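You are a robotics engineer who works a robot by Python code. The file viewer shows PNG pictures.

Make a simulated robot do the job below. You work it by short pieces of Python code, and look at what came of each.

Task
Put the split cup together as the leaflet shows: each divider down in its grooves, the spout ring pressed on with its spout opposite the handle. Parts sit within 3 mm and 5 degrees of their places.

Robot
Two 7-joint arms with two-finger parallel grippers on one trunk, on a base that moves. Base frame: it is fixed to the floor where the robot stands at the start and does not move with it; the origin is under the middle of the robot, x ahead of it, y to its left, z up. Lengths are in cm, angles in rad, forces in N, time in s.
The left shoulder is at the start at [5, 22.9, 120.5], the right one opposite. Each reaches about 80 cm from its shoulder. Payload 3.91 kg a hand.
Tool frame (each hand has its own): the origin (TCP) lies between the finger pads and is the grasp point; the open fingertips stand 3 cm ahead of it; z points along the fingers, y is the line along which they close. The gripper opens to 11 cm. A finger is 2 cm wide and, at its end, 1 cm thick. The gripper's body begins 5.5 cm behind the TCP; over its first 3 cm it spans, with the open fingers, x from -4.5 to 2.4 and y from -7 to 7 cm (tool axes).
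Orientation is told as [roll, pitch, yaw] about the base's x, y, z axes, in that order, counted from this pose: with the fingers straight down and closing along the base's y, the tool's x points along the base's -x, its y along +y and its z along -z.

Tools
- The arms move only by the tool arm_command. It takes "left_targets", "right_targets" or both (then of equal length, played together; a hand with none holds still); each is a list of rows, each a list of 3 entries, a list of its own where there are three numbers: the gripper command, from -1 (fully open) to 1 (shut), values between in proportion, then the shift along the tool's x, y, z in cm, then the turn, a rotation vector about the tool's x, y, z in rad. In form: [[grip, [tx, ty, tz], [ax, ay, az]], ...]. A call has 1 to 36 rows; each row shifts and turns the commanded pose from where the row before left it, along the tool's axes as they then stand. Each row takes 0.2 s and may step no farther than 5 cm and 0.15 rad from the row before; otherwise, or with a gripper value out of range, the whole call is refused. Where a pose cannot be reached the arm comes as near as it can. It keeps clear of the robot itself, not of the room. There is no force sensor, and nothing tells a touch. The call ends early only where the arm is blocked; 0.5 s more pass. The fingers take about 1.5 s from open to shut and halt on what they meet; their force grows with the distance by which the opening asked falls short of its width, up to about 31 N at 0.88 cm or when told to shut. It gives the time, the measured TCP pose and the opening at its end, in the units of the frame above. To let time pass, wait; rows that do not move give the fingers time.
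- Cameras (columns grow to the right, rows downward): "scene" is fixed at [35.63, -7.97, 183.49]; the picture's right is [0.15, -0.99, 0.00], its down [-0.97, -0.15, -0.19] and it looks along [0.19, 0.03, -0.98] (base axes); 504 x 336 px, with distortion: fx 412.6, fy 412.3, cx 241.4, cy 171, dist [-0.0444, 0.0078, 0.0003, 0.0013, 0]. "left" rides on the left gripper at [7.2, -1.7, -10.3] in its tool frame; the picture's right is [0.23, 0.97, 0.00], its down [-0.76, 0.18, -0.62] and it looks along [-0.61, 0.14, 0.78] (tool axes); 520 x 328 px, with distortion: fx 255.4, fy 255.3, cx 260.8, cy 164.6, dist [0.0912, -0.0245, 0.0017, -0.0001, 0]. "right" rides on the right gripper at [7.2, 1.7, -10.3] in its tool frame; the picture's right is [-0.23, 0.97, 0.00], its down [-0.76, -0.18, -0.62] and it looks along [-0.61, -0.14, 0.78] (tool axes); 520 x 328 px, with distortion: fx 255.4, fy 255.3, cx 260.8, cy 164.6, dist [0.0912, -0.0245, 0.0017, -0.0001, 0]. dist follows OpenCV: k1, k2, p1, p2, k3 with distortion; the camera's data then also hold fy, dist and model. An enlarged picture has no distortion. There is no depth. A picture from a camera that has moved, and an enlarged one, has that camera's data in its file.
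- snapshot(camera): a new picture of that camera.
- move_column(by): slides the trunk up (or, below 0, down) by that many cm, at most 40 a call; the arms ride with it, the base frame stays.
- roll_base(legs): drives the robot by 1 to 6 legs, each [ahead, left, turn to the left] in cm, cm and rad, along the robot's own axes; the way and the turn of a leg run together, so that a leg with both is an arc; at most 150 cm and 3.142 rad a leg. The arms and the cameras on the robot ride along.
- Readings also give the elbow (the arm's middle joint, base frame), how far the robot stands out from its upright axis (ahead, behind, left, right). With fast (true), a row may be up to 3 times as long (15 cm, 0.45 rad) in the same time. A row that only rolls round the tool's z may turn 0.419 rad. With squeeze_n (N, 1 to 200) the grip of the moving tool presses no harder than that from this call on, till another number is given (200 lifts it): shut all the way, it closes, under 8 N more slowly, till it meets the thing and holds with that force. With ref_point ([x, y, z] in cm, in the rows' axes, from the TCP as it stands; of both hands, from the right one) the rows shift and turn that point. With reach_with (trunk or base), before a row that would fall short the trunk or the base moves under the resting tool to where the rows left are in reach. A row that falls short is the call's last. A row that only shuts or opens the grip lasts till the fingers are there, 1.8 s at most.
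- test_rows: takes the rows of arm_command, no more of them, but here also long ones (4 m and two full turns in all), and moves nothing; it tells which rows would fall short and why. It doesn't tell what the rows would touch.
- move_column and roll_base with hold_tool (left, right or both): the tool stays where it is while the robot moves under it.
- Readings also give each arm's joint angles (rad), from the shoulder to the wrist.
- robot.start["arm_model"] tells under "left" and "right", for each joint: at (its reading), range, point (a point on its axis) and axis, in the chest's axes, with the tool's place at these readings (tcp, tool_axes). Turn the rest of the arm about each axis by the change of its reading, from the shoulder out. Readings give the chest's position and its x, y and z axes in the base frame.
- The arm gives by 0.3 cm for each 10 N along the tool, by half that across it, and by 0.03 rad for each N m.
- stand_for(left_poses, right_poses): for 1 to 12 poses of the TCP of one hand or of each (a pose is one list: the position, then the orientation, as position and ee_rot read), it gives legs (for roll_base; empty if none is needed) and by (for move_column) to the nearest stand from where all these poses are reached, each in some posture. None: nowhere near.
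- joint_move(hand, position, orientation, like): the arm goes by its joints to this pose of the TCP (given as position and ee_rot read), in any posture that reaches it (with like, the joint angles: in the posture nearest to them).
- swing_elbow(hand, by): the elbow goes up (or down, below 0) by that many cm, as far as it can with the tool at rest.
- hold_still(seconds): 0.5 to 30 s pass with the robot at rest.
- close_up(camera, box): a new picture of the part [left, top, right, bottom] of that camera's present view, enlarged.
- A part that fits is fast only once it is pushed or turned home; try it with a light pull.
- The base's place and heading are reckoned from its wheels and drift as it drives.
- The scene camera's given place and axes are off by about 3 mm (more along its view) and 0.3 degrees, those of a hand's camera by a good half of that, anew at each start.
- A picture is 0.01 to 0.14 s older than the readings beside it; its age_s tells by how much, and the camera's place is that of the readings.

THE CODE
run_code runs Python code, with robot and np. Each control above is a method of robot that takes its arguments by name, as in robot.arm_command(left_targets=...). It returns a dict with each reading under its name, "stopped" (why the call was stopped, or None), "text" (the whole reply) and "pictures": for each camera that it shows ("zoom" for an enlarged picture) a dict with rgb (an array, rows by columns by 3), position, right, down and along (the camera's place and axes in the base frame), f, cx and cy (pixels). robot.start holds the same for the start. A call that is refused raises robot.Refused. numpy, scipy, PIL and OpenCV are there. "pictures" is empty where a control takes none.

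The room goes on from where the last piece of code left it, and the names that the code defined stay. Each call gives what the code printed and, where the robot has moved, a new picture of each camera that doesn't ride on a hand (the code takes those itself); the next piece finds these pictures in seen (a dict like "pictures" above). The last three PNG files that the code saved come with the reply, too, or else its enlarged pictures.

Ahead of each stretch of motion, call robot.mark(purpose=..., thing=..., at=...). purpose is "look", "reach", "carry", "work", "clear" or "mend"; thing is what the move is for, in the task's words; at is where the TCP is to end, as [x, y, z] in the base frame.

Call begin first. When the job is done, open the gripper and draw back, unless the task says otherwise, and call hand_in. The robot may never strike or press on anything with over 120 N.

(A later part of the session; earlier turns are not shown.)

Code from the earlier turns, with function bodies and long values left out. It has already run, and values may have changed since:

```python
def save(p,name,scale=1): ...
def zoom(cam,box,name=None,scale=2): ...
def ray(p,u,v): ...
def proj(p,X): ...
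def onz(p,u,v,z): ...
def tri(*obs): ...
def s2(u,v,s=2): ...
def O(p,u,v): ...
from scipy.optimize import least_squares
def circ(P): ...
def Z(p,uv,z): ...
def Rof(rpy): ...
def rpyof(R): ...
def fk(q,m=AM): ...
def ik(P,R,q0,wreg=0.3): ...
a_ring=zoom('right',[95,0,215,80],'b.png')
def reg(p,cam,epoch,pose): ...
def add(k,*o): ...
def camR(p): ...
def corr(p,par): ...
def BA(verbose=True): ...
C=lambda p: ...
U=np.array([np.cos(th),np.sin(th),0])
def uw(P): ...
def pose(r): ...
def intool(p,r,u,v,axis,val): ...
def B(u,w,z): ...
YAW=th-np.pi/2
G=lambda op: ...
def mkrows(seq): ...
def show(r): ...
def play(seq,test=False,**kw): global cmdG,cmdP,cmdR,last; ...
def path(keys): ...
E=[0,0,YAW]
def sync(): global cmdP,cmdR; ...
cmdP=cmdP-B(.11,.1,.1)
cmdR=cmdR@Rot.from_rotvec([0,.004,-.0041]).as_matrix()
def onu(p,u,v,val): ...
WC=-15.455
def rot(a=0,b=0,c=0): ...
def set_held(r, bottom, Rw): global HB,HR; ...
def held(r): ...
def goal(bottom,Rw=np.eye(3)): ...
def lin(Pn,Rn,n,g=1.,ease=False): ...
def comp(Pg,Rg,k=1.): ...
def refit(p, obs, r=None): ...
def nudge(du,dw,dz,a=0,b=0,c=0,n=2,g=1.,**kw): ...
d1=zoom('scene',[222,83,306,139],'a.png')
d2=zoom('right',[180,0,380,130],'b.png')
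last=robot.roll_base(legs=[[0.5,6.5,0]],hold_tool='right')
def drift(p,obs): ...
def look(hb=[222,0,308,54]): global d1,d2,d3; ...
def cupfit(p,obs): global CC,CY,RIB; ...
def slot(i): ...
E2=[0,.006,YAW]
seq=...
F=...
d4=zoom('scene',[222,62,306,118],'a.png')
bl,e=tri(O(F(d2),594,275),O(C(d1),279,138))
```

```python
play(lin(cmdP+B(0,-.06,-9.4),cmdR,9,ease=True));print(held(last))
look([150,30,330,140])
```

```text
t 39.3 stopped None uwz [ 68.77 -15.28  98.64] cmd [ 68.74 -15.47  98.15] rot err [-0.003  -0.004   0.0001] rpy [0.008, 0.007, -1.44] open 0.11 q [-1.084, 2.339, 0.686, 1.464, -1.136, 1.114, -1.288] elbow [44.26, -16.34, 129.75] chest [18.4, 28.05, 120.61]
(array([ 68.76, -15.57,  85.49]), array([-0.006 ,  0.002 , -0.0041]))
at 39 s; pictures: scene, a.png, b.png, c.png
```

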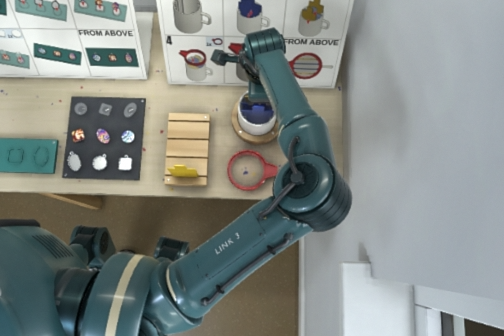

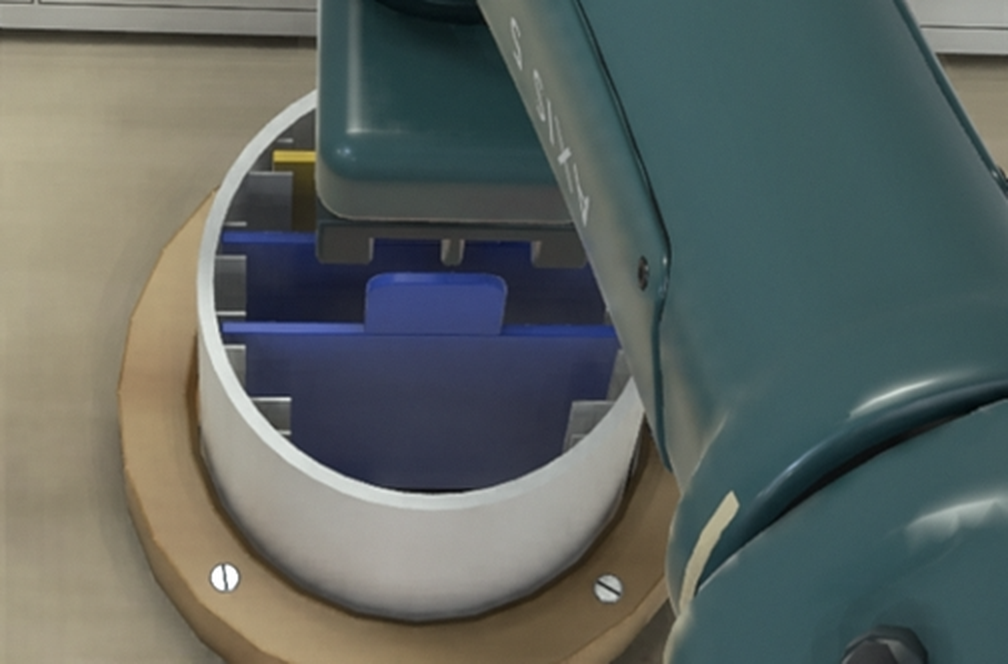

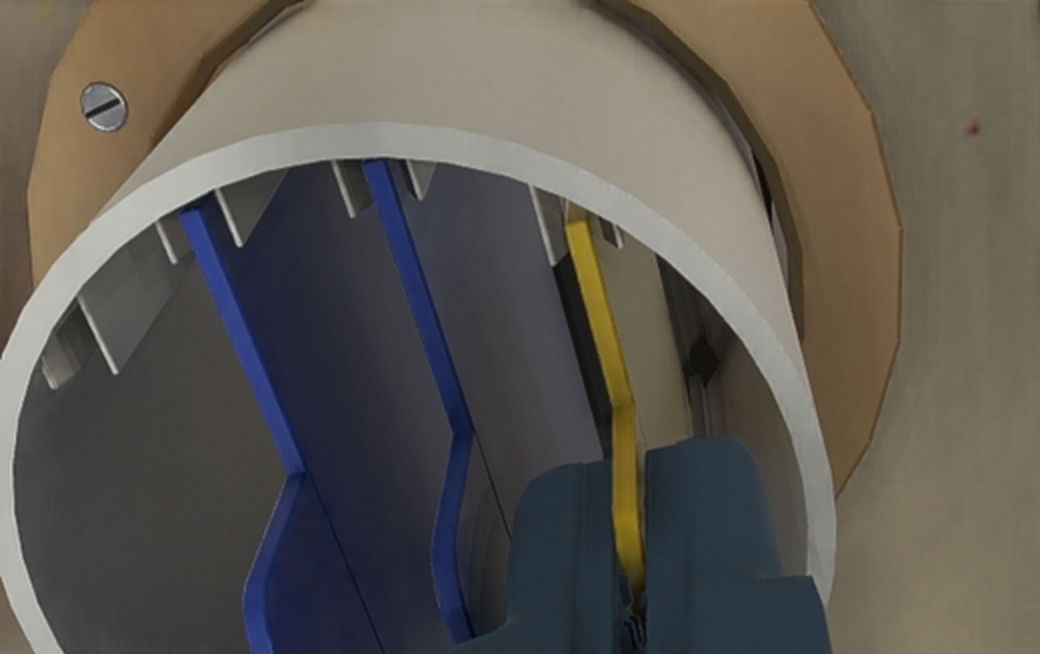

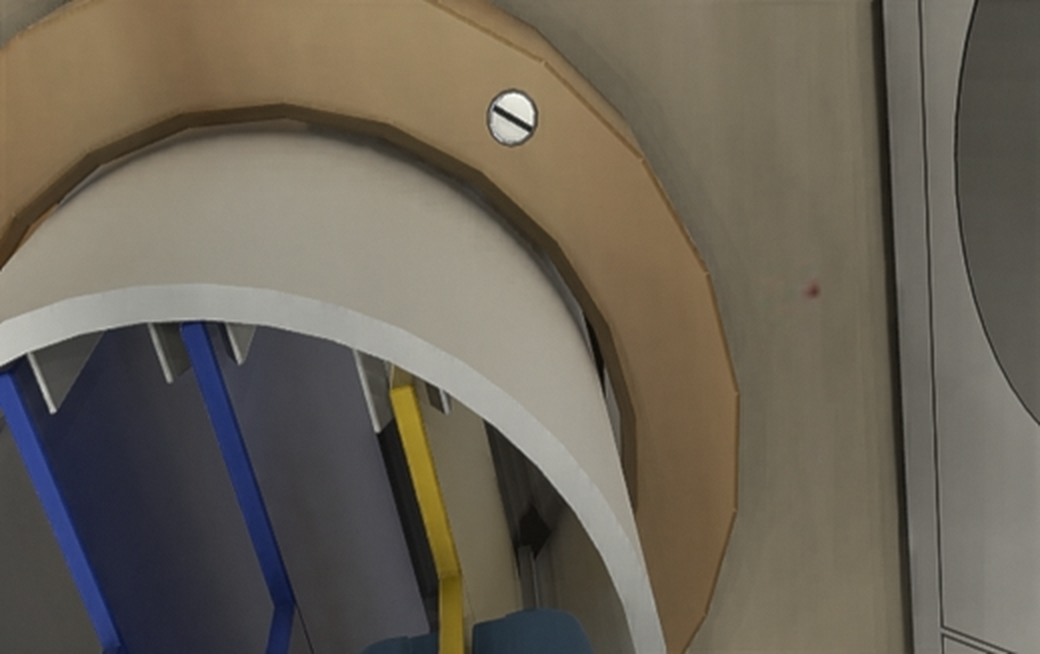

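```python
cupfit(d1,[('L1',(293,174)),('L2',(247,224)),('L3',(246,257)),('L4',(245,313)),('L5',(245,346)),('L6',(290,400)),('R6',(571,403))])
F=refit(d2,[('L0',(622,247)),('L1',(554,264)),('L2',(421,197)),('L3',(351,217)),('L4',(240,246)),('L5',(173,263)),('L6',(116,374))])
for nm,a,b in (('Yf',(577,222),(273,154)),('Bf',(371,160),(223,237)),('Bn',(188,209),(223,327))):
    P,e=tri(O(F(d2),*a),O(C(d1),*b));print(nm,uw(P),e)
```

```text
cup shift [-0.092  0.036  0.01 ] res [-0.2  0.2 -0.3 -0.2 -0.   0.1  0.1 -0.  -0.2 -0.  -0.1 -0.6  0.7  0.4]
fit [ 0.9 -0.3 -0.7 -0.1 -0.9 -0.9] res [-0.3  0.8 -1.   0.7  0.6  1.   0.8 -0.2  0.1 -0.5  1.  -0.8 -1.  -1. ]
Yf [ 68.66 -12.32  94.94] [0.0, 0.0]
Bf [ 66.98 -11.4   94.88] [0.01, 0.01]
Bn [ 65.19 -11.43  94.85] [0.01, 0.01]
at 39 s; pictures: none, as the robot has not moved
```

```python
robot.mark(purpose='clear',thing='first yellow divider',at=(cmdP+B(0,0,4)).round(1).tolist())
play([(G(.55),cmdP,cmdR)])
u0,w0,z0=uw(cmdP)
robot.mark(purpose='reach',thing='second yellow divider',at=B(51.25,1.0,99.0).round(1).tolist())
seq=path([(1,.55,B(u0,w0,99.6),rpyof(cmdR)),(2,.55,B(u0,w0,102.0),rpyof(cmdR)),(6,2.4,B(59,-6.5,104),E),(10,2.4,B(51.45,0.75,102.4),E),(13,2.4,B(51.25,0.98,99.0),E)])
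play(seq,test=True)
play(seq)
g1=zoom('right',[165,0,365,145],'a.png');reg(g1,'right',1,None)
d1=zoom('scene',[222,83,306,139],'b.png');reg(d1,'scene',0,None)
```

```text
t 40.2 stopped None uwz [ 68.64 -15.52  98.06] cmd [ 68.74 -15.47  98.15] rot err [-0.001  -0.004   0.0001] rpy [0.006, 0.007, -1.44] open 0.64 q [-1.087, 2.337, 0.681, 1.47, -1.141, 1.103, -1.285] elbow [44.18, -16.42, 129.68] chest [18.55, 27.9, 120.64]
every row is in reach
t 43.3 stopped None uwz [51.07  0.96 98.89] cmd [51.25  0.98 99.  ] rot err [-0.003   0.002   0.0011] rpy [0.003, 0.002, -1.448] open 2.41 q [-0.799, 2.382, 0.579, 2.356, -1.424, 0.93, -0.415] elbow [41.56, -15.23, 135.6] chest [18.56, 27.9, 120.64]
at 43 s; pictures: scene, a.png, b.png
```

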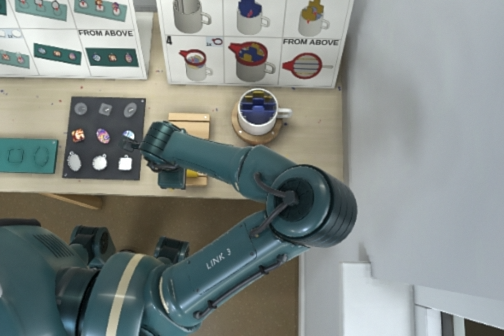

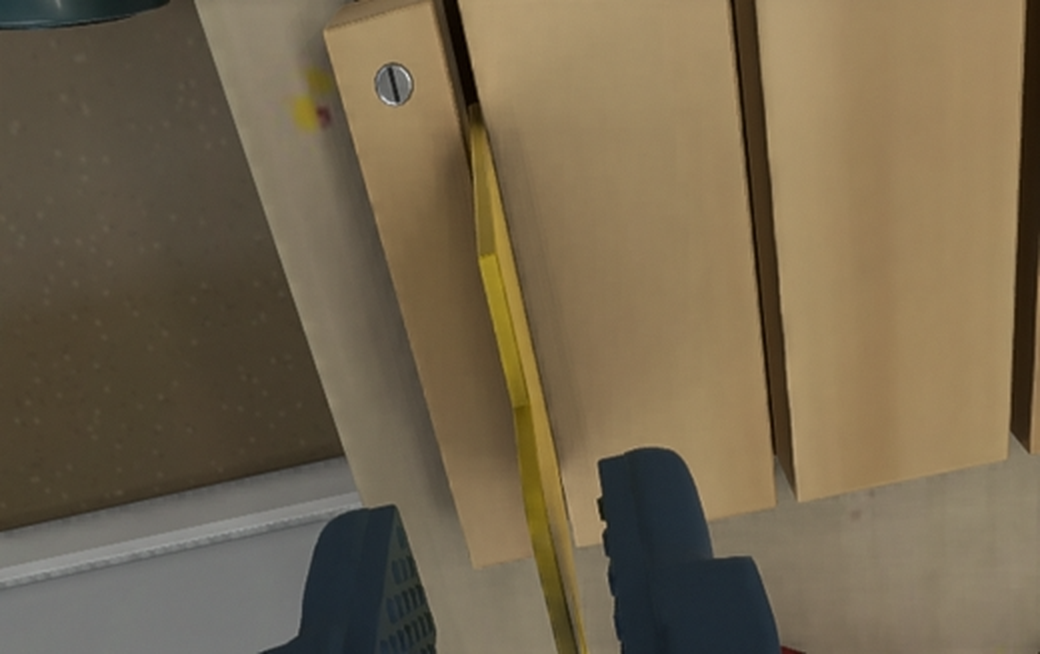

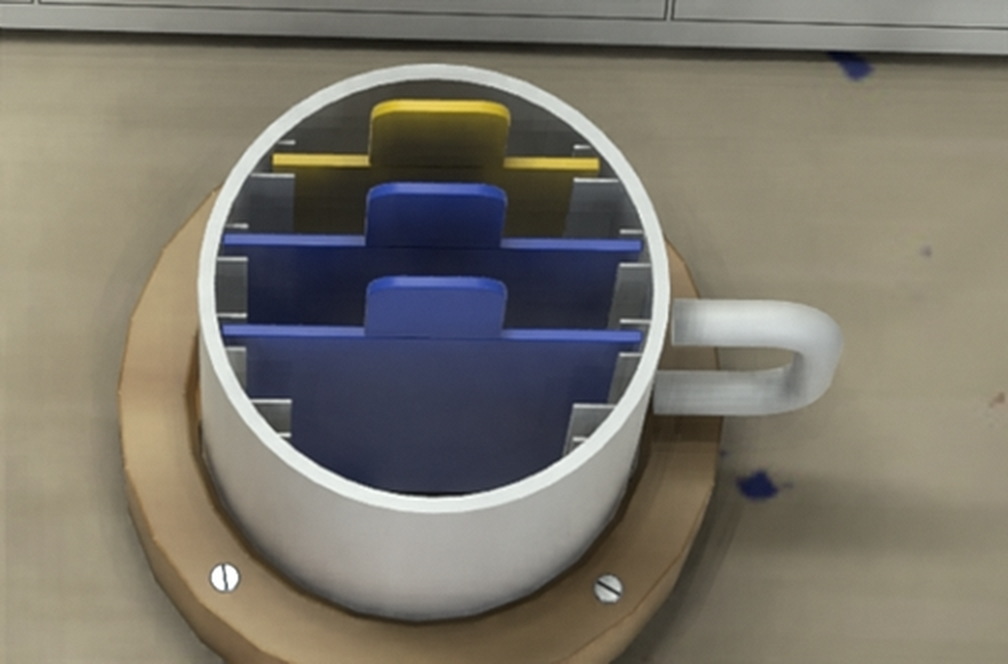

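```python
cupfit(d1,[('L0',(294,142)),('L1',(294,175)),('L2',(248,226)),('L3',(247,259)),('L4',(246,315)),('L5',(246,348)),('L6',(291,401)),('L7',(290,435)),('R0',(574,147)),('R1',(573,180)),('R2',(619,232)),('R3',(618,264)),('R4',(619,320)),('R6',(572,405))])
print(uw(slot(6)))
play([(1.0,cmdP,cmdR)])
robot.mark(purpose='carry',thing='second yellow divider',at=B(63.45,WC,98.6).round(1).tolist())
seq=path([(1,0,B(51.27,1.0,99.6),E),(3,0,B(51.27,1.0,103.5),E),(6,0,B(53.5,-3,109.4),E),(10,0,B(61,-13,110.1),E2),(13,0,B(63.48,WC-.15,109.1),E2)])
play(seq)
look([235,0,345,70])
```

```text
cup shift [-0.118  0.019  0.012] res [-0.1  0.3 -0.3  0.5 -0.4 -0.4 -0.1 -0.1  0.  -0.2 -0.2 -0.2 -0.1 -0.3
  0.2 -0.3 -0.4  0.   0.1  0.3 -0.  -0.4  0.5  0.5  0.1  0.3  0.7  0. ]
[ 63.46 -15.47  94.79]
t 44.0 stopped None uwz [51.06  1.   99.08] cmd [51.25  0.98 99.  ] rot err [-0.008   0.001   0.0041] rpy [0.008, 0.001, -1.451] open 0.12 q [-0.796, 2.381, 0.581, 2.356, -1.424, 0.93, -0.415] elbow [41.34, -15.33, 135.57] chest [18.55, 27.91, 120.64]
t 47.0 stopped None uwz [ 63.57 -15.7  109.19] cmd [ 63.48 -15.6  109.1 ] rot err [-0.001   0.003   0.0001] rpy [0.001, 0.009, -1.447] open 0.12 q [-0.723, 2.206, 0.628, 1.667, -1.112, 1.344, -1.241] elbow [37.69, -18.63, 133.93] chest [18.56, 27.9, 120.59]
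at 47 s; pictures: scene, a.png, b.png, c.png
```

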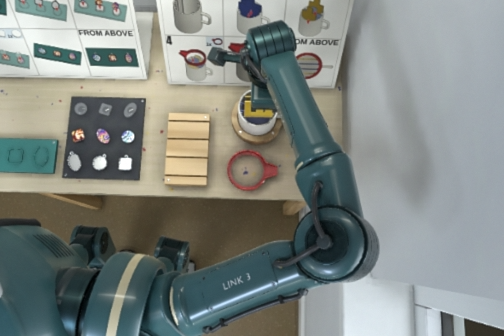

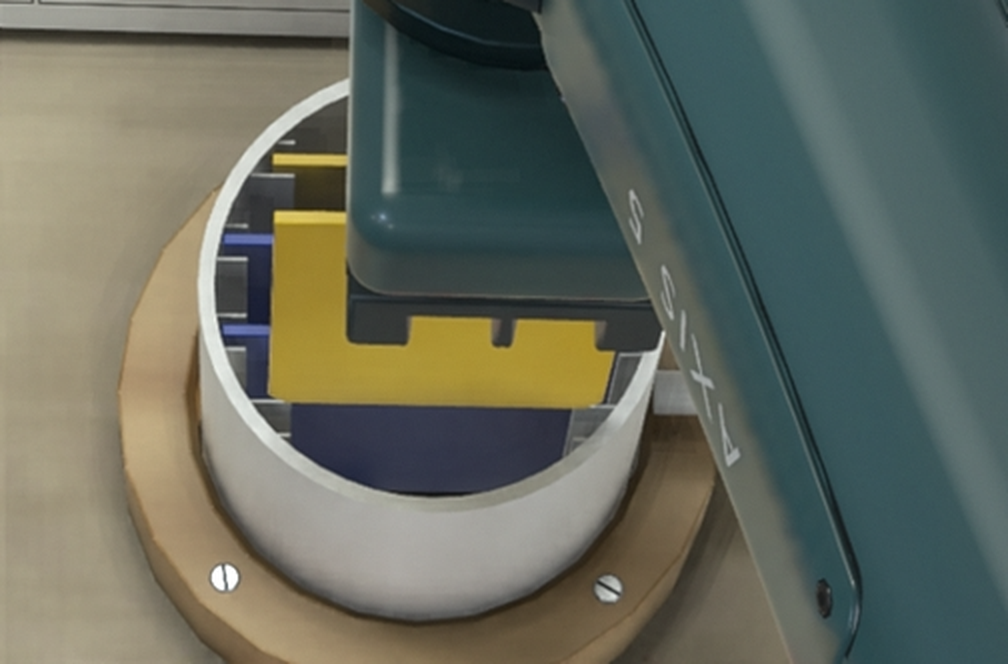

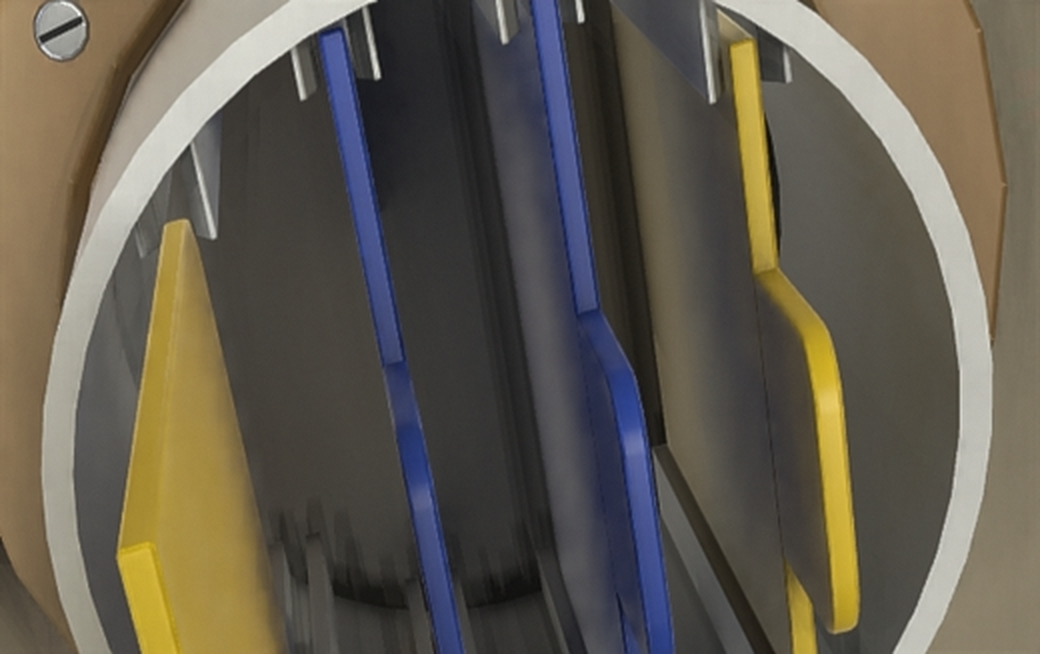

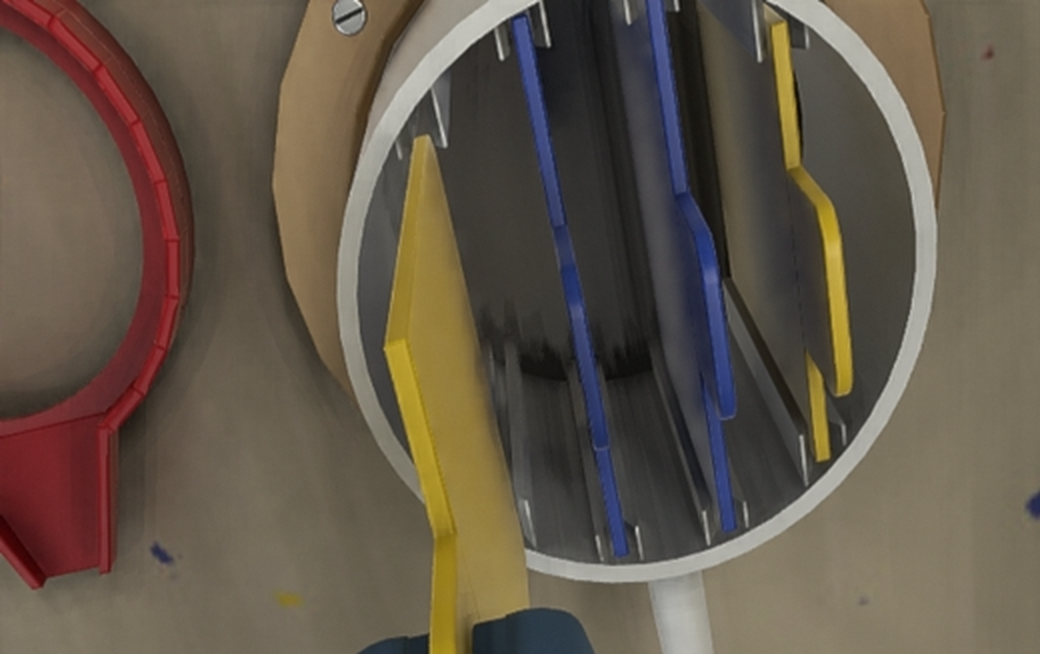

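```python
F=refit(d2,[('L0',(789,81)),('L1',(712,102)),('L2',(582,22)),('L3',(504,42)),('L4',(379,79)),('L5',(304,99)),('L6',(214,238)),('L7',(141,256)),(d3,'R0',(844,425)),(d3,'R1',(801,436)),(d3,'R6',(527,502)),(d3,'R3',(703,511)),(d3,'R2',(745,503)),(d3,'R4',(637,527))])
bl,e=tri(O(F(d2),176,222),O(C(d1),269,395));sl,e2=tri(O(F(d2),136,549),O(C(d1),273,212));print('bl',uw(bl),e,'sl',uw(sl),e2)
print([uw(onu(C(d1),*uv,bl@U-.1)) for uv in [(269,400),(602,406),(273,217),(614,352)]])
print('edge',uw(Z(F(d3),[(431,140),(528,607)],bl[2])),'slot',uw(slot(6)),CY)
h1=zoom('right',[120,0,250,105],'a.png');reg(h1,'right',1,None);h1c=F(h1)
h2=zoom('scene',[214,142,298,198],'b.png');reg(h2,'scene',0,None)
```

```text
fit [-0.3 -0.6 -0.8 -0.3  0.5 -0.1] res [-0.3 -0.2 -0.5 -0.1 -0.  -0.5  0.2  0.4 -0.3 -0.3  0.5  0.   0.4  0.1
  1.   1.  -0.6  0.3 -0.4 -0.2 -0.6 -0.5  0.2  0.2 -0.3 -0.5 -0.2  0. ]
bl [ 63.53 -12.38  95.85] [0.02, 0.02] sl [ 63.53 -12.36 105.45] [0.02, 0.02]
[array([ 63.43, -12.36,  95.83]), array([ 63.43, -18.62,  95.95]), array([ 63.43, -12.34, 105.47]), array([ 63.43, -18.6 ,  99.02])]
edge [[ 63.65 -12.46  95.85]
 [ 63.55 -19.51  95.85]] slot [ 63.46 -15.47  94.79] 0.008351954186942956
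at 47 s; pictures: a.png, b.png
```

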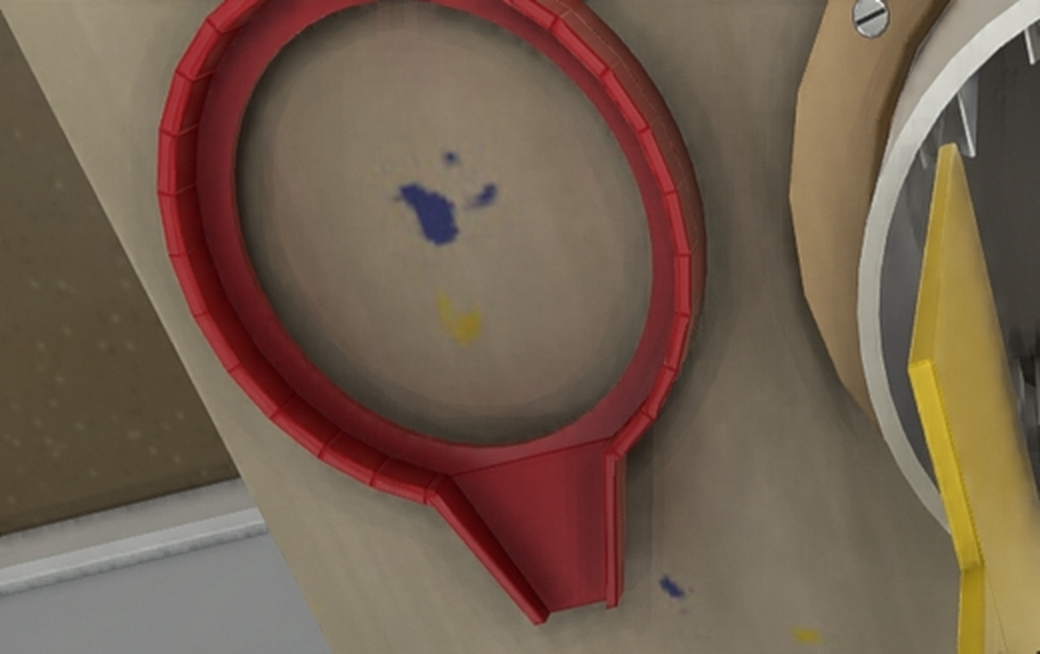

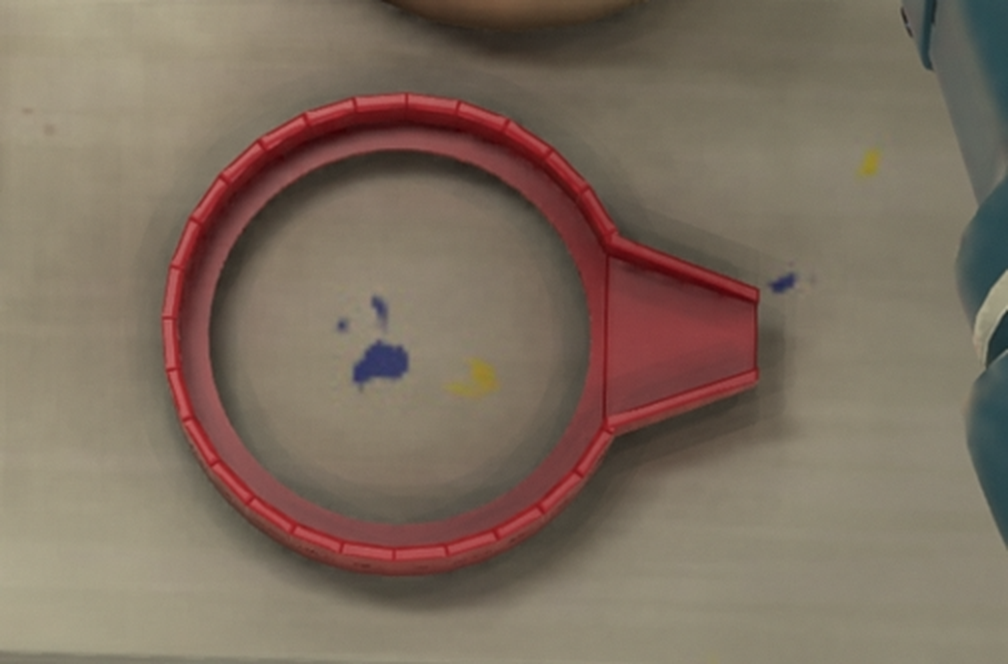

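```python
set_held(last,B(63.5,-15.48,95.87),rot(-.003,0,-.018))
nudge(-.04,0,-1.55,c=.015,n=4);print(held(last))
look([235,0,345,70])
```

```text
t 48.1 stopped None uwz [ 63.41 -15.66 107.49] cmd [ 63.44 -15.6  107.55] rot err [-0.004  -0.002  -0.0009] rpy [0.004, 0.004, -1.431] open 0.12 q [-0.745, 2.203, 0.616, 1.688, -1.134, 1.302, -1.243] elbow [38.09, -19.08, 133.34] chest [18.56, 27.89, 120.59]
(array([ 63.38, -15.51,  94.17]), array([-0.0079, -0.0031, -0.002 ]))
at 48 s; pictures: scene, a.png, b.png, c.png
```

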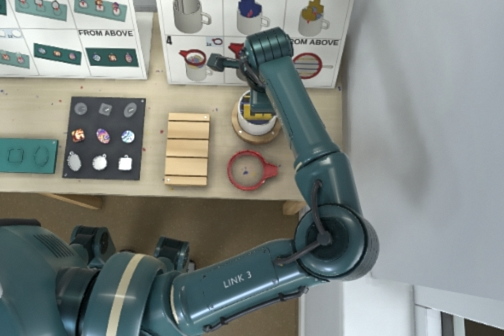

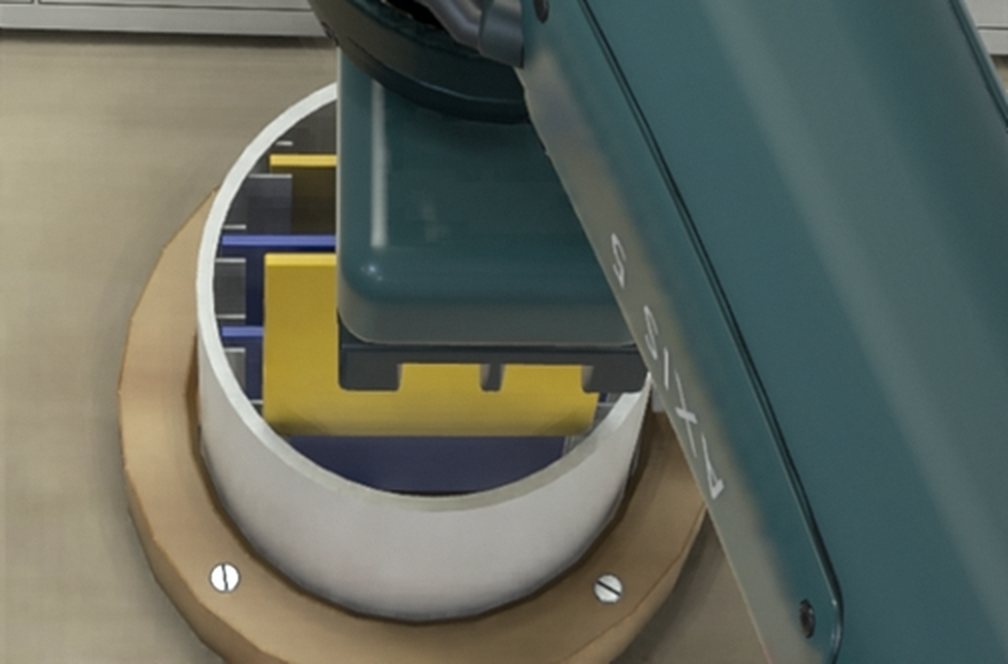

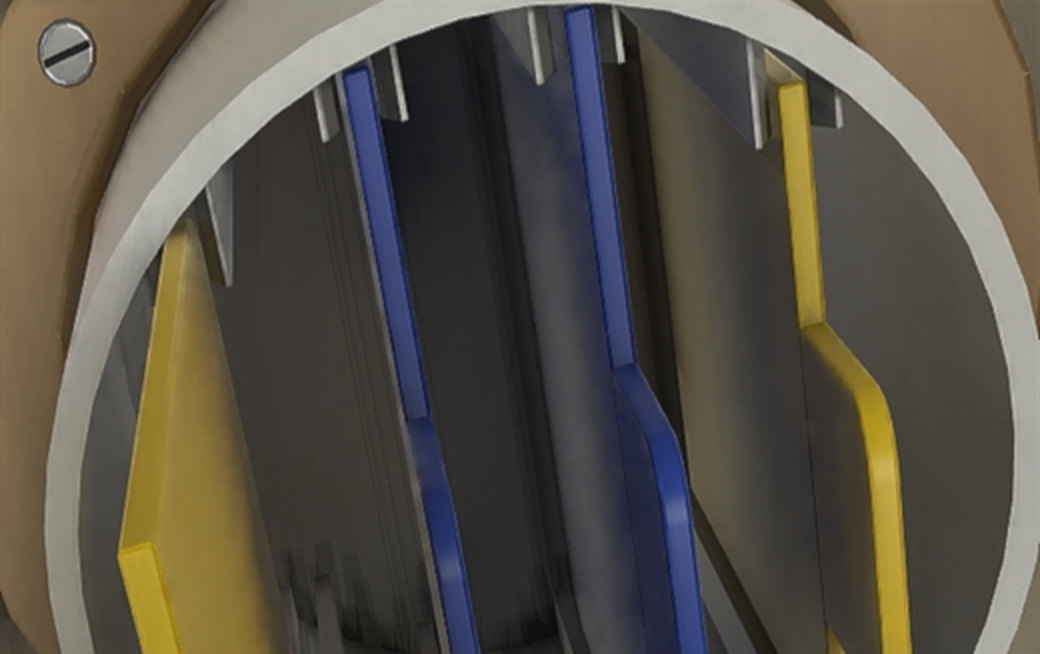

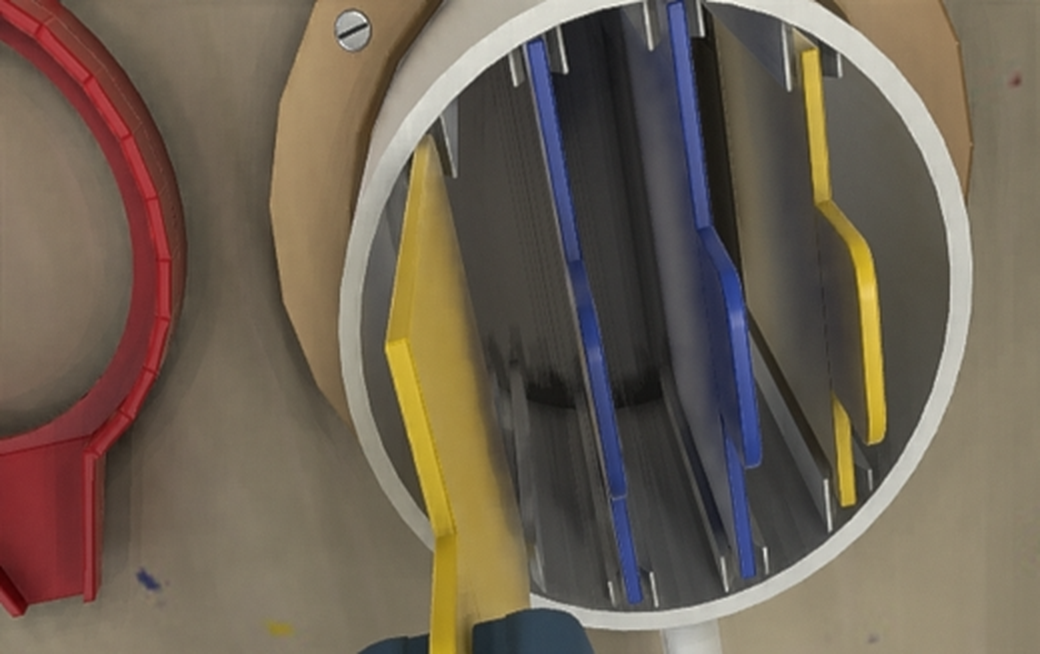

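```python
play(lin(cmdP+B(.05,-.03,-9.35),cmdR,9,ease=True));print(held(last))
look([215,10,395,140])
```

```text
t 50.1 stopped None uwz [ 63.55 -15.49  98.8 ] cmd [ 63.49 -15.63  98.2 ] rot err [-0.005  -0.004  -0.0009] rpy [0.005, 0.002, -1.431] open 0.12 q [-0.935, 2.213, 0.583, 1.696, -1.225, 1.096, -1.208] elbow [40.37, -18.97, 130.61] chest [18.55, 27.99, 120.31]
(array([ 63.54, -15.37,  85.48]), array([-0.0099, -0.0041, -0.002 ]))
at 50 s; pictures: scene, a.png, b.png, c.png
```

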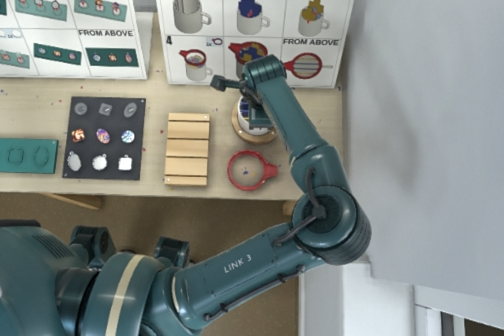

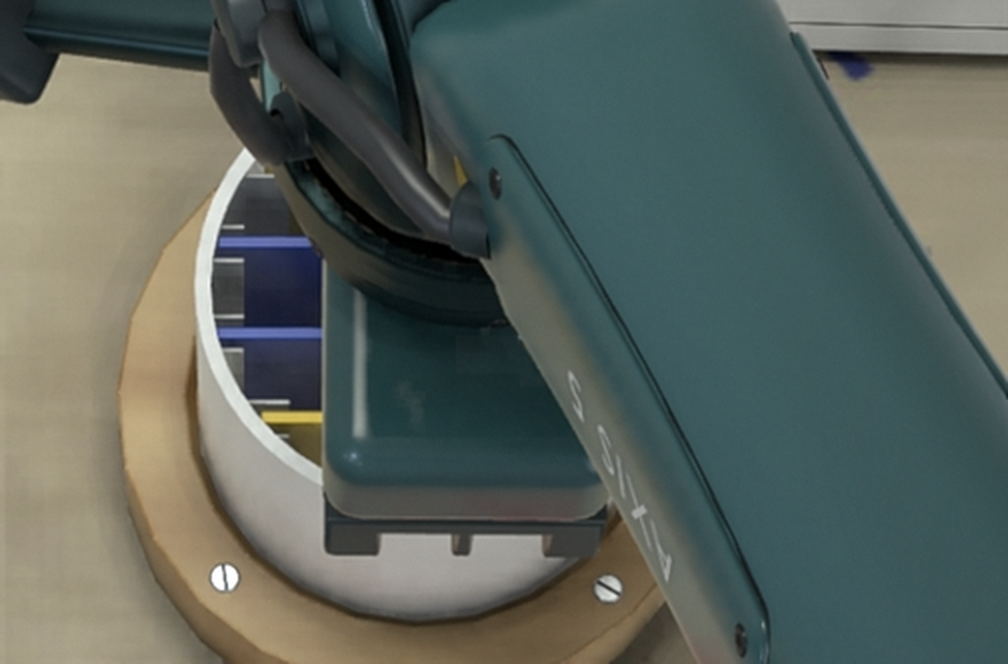

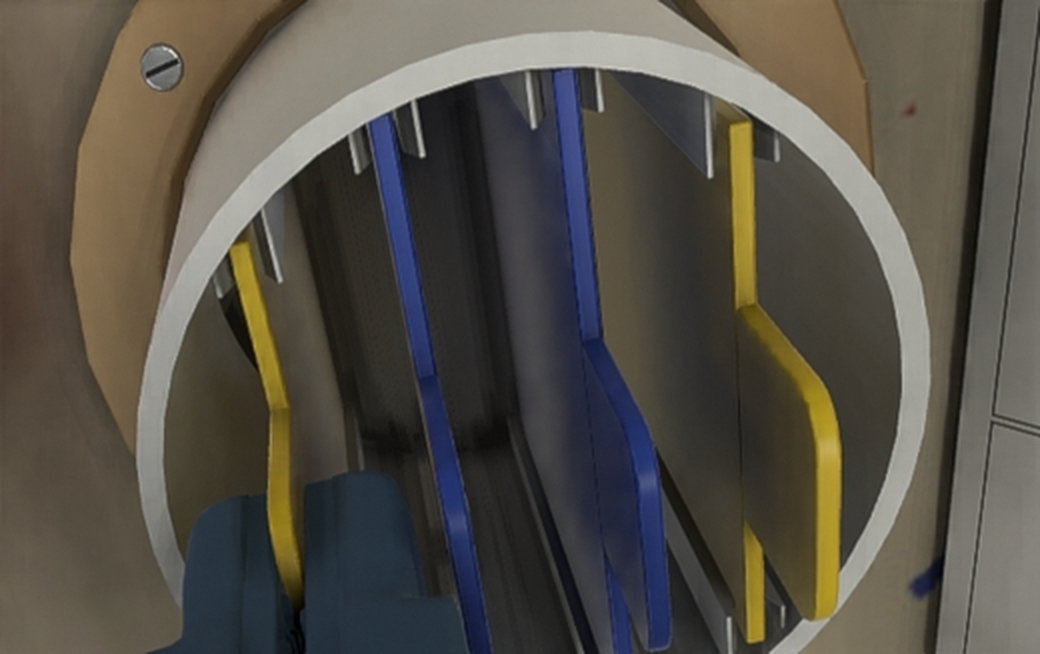

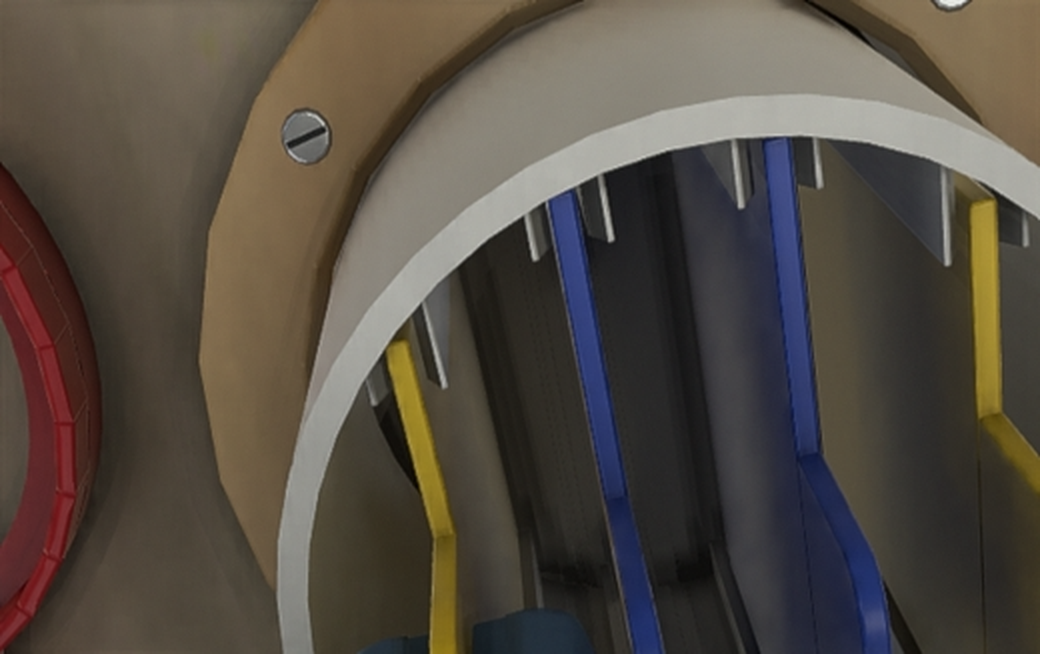

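```python
cupfit(d1,[('L2',(244,227)),('L3',(243,260)),('L4',(243,316)),('L5',(243,349)),('L6',(289,402)),('L7',(289,436))])
F=refit(d2,[('L0',(777,161)),('L1',(709,177)),('L2',(602,110)),('L3',(533,128)),('L4',(423,157)),('L5',(357,173)),('L6',(280,281)),('L7',(220,296))])
for nm,a,b in (('Yn',(239,244),(262,416)),('Bn',(378,117),(219,331))):
    P,e=tri(O(F(d2),*a),O(C(d1),*b));print(nm,uw(P),e)
# ring: joint fit of circles in three views
def fitcirc(obs,z0):
    def f(x): return np.concatenate([np.linalg.norm(Z(p,uv,x[2])[:,:2]-x[:2],axis=1)-x[3] for p,uv in obs])
    s=least_squares(f,[54.5,-6.8,z0,4.5]);print('centre',uw(s.x[:3]),'r',s.x[3].round(3),'res',s.fun.round(2));return s.x
# flange's inner edge (top)
xf=fitcirc([(C(h2),[(210,335),(590,335),(400,523),(260,465),(540,465)]),(h1c,[(653,280),(620,130),(540,40),(600,405),(490,443),(233,165)]),(C(a_ring),[(828,310),(790,165),(700,60),(760,478),(342,170),(620,523)])],86)
# top edge, outer vertices
xt=fitcirc([(C(h2),[(407,93),(461,100),(510,119),(353,96),(304,113),(258,143),(218,181),(189,220),(171,267),(163,319),(166,371)]),(h1c,[(160,133),(158,193),(172,256),(196,314),(229,371),(273,418),(320,456),(371,485),(691,256),(691,317),(673,194)]),(C(a_ring),[(247,188),(258,117),(284,55),(474,556),(537,584),(600,598),(666,599),(724,584),(874,332)])],87)
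for nm,a,b,c in (('floor far',(609,254),(610,440),(431,480)),('floor near',(606,420),(447,476),(301,265)),('tip far',(759,290),(618,606),(219,513)),('tip near',(759,380),(537,625),(150,404))):
    P,e=tri(O(C(h2),*a),O(h1c,*b),O(C(a_ring),*c));print(nm,uw(P),e)
```

```text
cup shift [-0.129  0.074  0.018] res [-0.1 -0.1  0.3  0.2  0.1  0.1  0.   0.1 -0.2 -0.1 -0.2 -0.1]
fit [-0.1  0.   0.1 -0.   0.1 -0.2] res [-0.1 -0.1 -0.1  0.2 -0.1  0.4  0.2  0.  -0.1 -0.5  0.9 -0.4 -0.2  0.3
 -0.7  0.2]
Yn [ 63.42 -12.23  94.88] [0.0, 0.0]
Bn [ 65.06 -11.36  94.94] [0.02, 0.02]
centre [ 53.27 -13.4   85.81] r 3.895 res [-0.05  0.01 -0.03 -0.01  0.02 -0.05  0.06  0.08  0.03 -0.03  0.07 -0.06
  0.01  0.01 -0.05 -0.01  0.02]
centre [ 53.27 -13.4   87.11] r 4.767 res [ 0.    0.02  0.02  0.03 -0.01 -0.07 -0.07 -0.01 -0.02 -0.    0.03  0.03
  0.05  0.01 -0.02  0.01 -0.03 -0.03 -0.02  0.01  0.01 -0.08  0.02 -0.
 -0.02 -0.01  0.    0.01  0.04  0.03  0.05]
floor far [ 54.99 -17.59  86.16] [0.05, 0.05, 0.05]
floor near [ 51.5  -17.53  86.22] [0.11, 0.07, 0.05]
tip far [ 54.13 -20.62  87.2 ] [0.02, 0.05, 0.05]
tip near [ 52.3  -20.63  87.11] [0.02, 0.02, 0.03]
at 50 s; pictures: none, as the robot has not moved
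```

```python
robot.mark(purpose='clear',thing='second yellow divider',at=(cmdP+B(0,0,4)).round(1).tolist())
play([(G(.55),cmdP,cmdR)])
u0,w0,z0=uw(cmdP)
E3=[0,0,YAW-.008]
robot.mark(purpose='reach',thing='spout ring',at=B(53.27,-13.4,88.3).round(1).tolist())
seq=path([(1,.55,B(u0,w0,99.6),rpyof(cmdR)),(2,.55,B(u0,w0,102.2),rpyof(cmdR)),(5,4.5,B(57,-14.2,103.2),E3),(8,8.5,B(53.4,-13.45,100),E3),(10,10.5,B(53.27,-13.4,95.5),E3),(13,10.5,B(53.27,-13.4,90.8),E3)])
play(seq+path([(4,10.5,B(53.27,-13.4,88.3),E3)])[-1:],test=True)
play(seq)
p9=robot.snapshot(camera='right')['pictures']['right'];save(p9,'a.png',2);reg(p9,'right',1,None)
d1=zoom('scene',[222,83,306,139],'b.png');reg(d1,'scene',0,None)
```

```text
t 51.0 stopped None uwz [ 63.52 -15.6   98.03] cmd [ 63.49 -15.63  98.2 ] rot err [-0.003   0.005  -0.0009] rpy [0.003, 0.011, -1.431] open 0.65 q [-0.948, 2.208, 0.581, 1.695, -1.225, 1.086, -1.213] elbow [40.43, -18.97, 130.37] chest [18.56, 27.93, 120.4]
every row is in reach
t 54.1 stopped None uwz [ 53.28 -13.5   90.78] cmd [ 53.27 -13.4   90.8 ] rot err [-0.003   0.002   0.0031] rpy [0.003, 0.002, -1.458] open 10.5 q [-0.927, 2.012, 0.391, 2.061, -1.602, 0.935, -0.895] elbow [36.2, -22.88, 127.52] chest [18.63, 28.06, 120.63]
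at 54 s; pictures: scene, a.png, b.png
```

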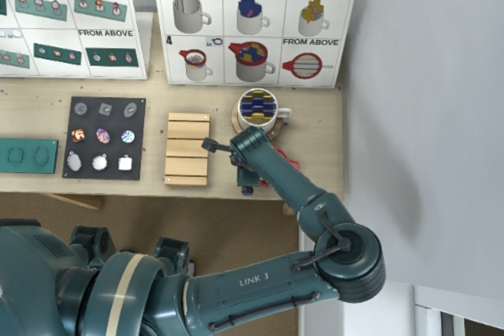

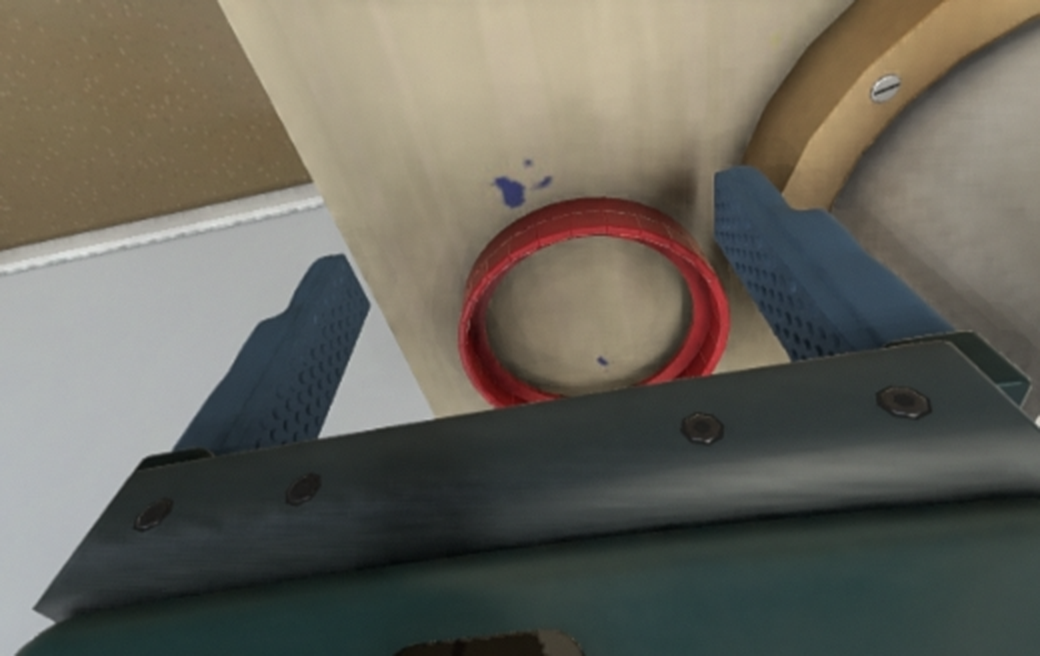

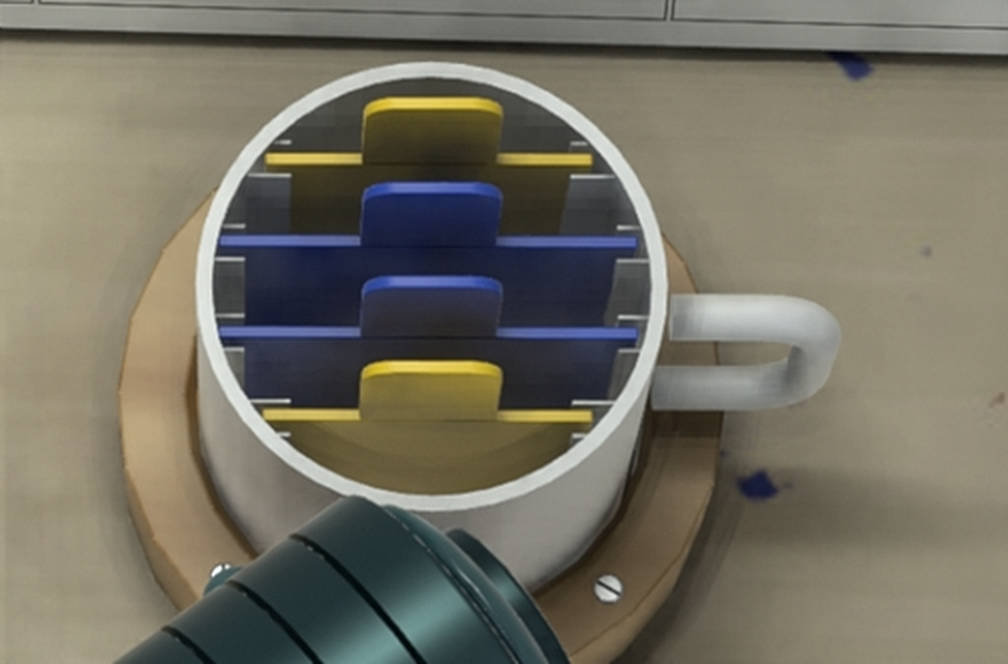

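```python
k1=zoom('right',[220,85,380,215],'a.png');reg(k1,'right',1,None)
k2=zoom('scene',[225,125,325,200],'b.png');reg(k2,'scene',0,None)
pl=robot.snapshot(camera='left')['pictures']['left'];save(pl,'c.png',2);r9=last
print(last['text'])
```

```text
t: 54.1
left_position: [50.6, 42.95, 120.9]
left_ee_rot: [-0.003, -0.001, 0.003]
left_opening: 11.02
left_joint angles: [1.897, 0.745, -1.234, 2.087, -1.059, 1.909, -1.667]
left_elbow: [46.1, 70.85, 129.15]
right_position: [54.54, -6.81, 90.78]
right_ee_rot: [0.003, 0.002, -1.458]
right_opening: 10.5
right_joint angles: [-0.927, 2.012, 0.391, 2.061, -1.602, 0.935, -0.895]
right_elbow: [36.2, -22.88, 127.52]
right joints allow a turn about the tool's z of: [3.84, -2.094]
trunk travel left (down, up): [-42.5, 7.8]
robot x, y, heading: [18.52, 28.02, 0.006]
stands out: [42.7, 29.5, 49.2, 57.9]
chest position: [18.63, 28.06, 120.63]
chest axes: [[1.0, 0.0036, 0.0], [-0.0036, 1.0, 0.0], [0.0, 0.0, 1.0]]
at 54 s; pictures: a.png, b.png, c.png
```

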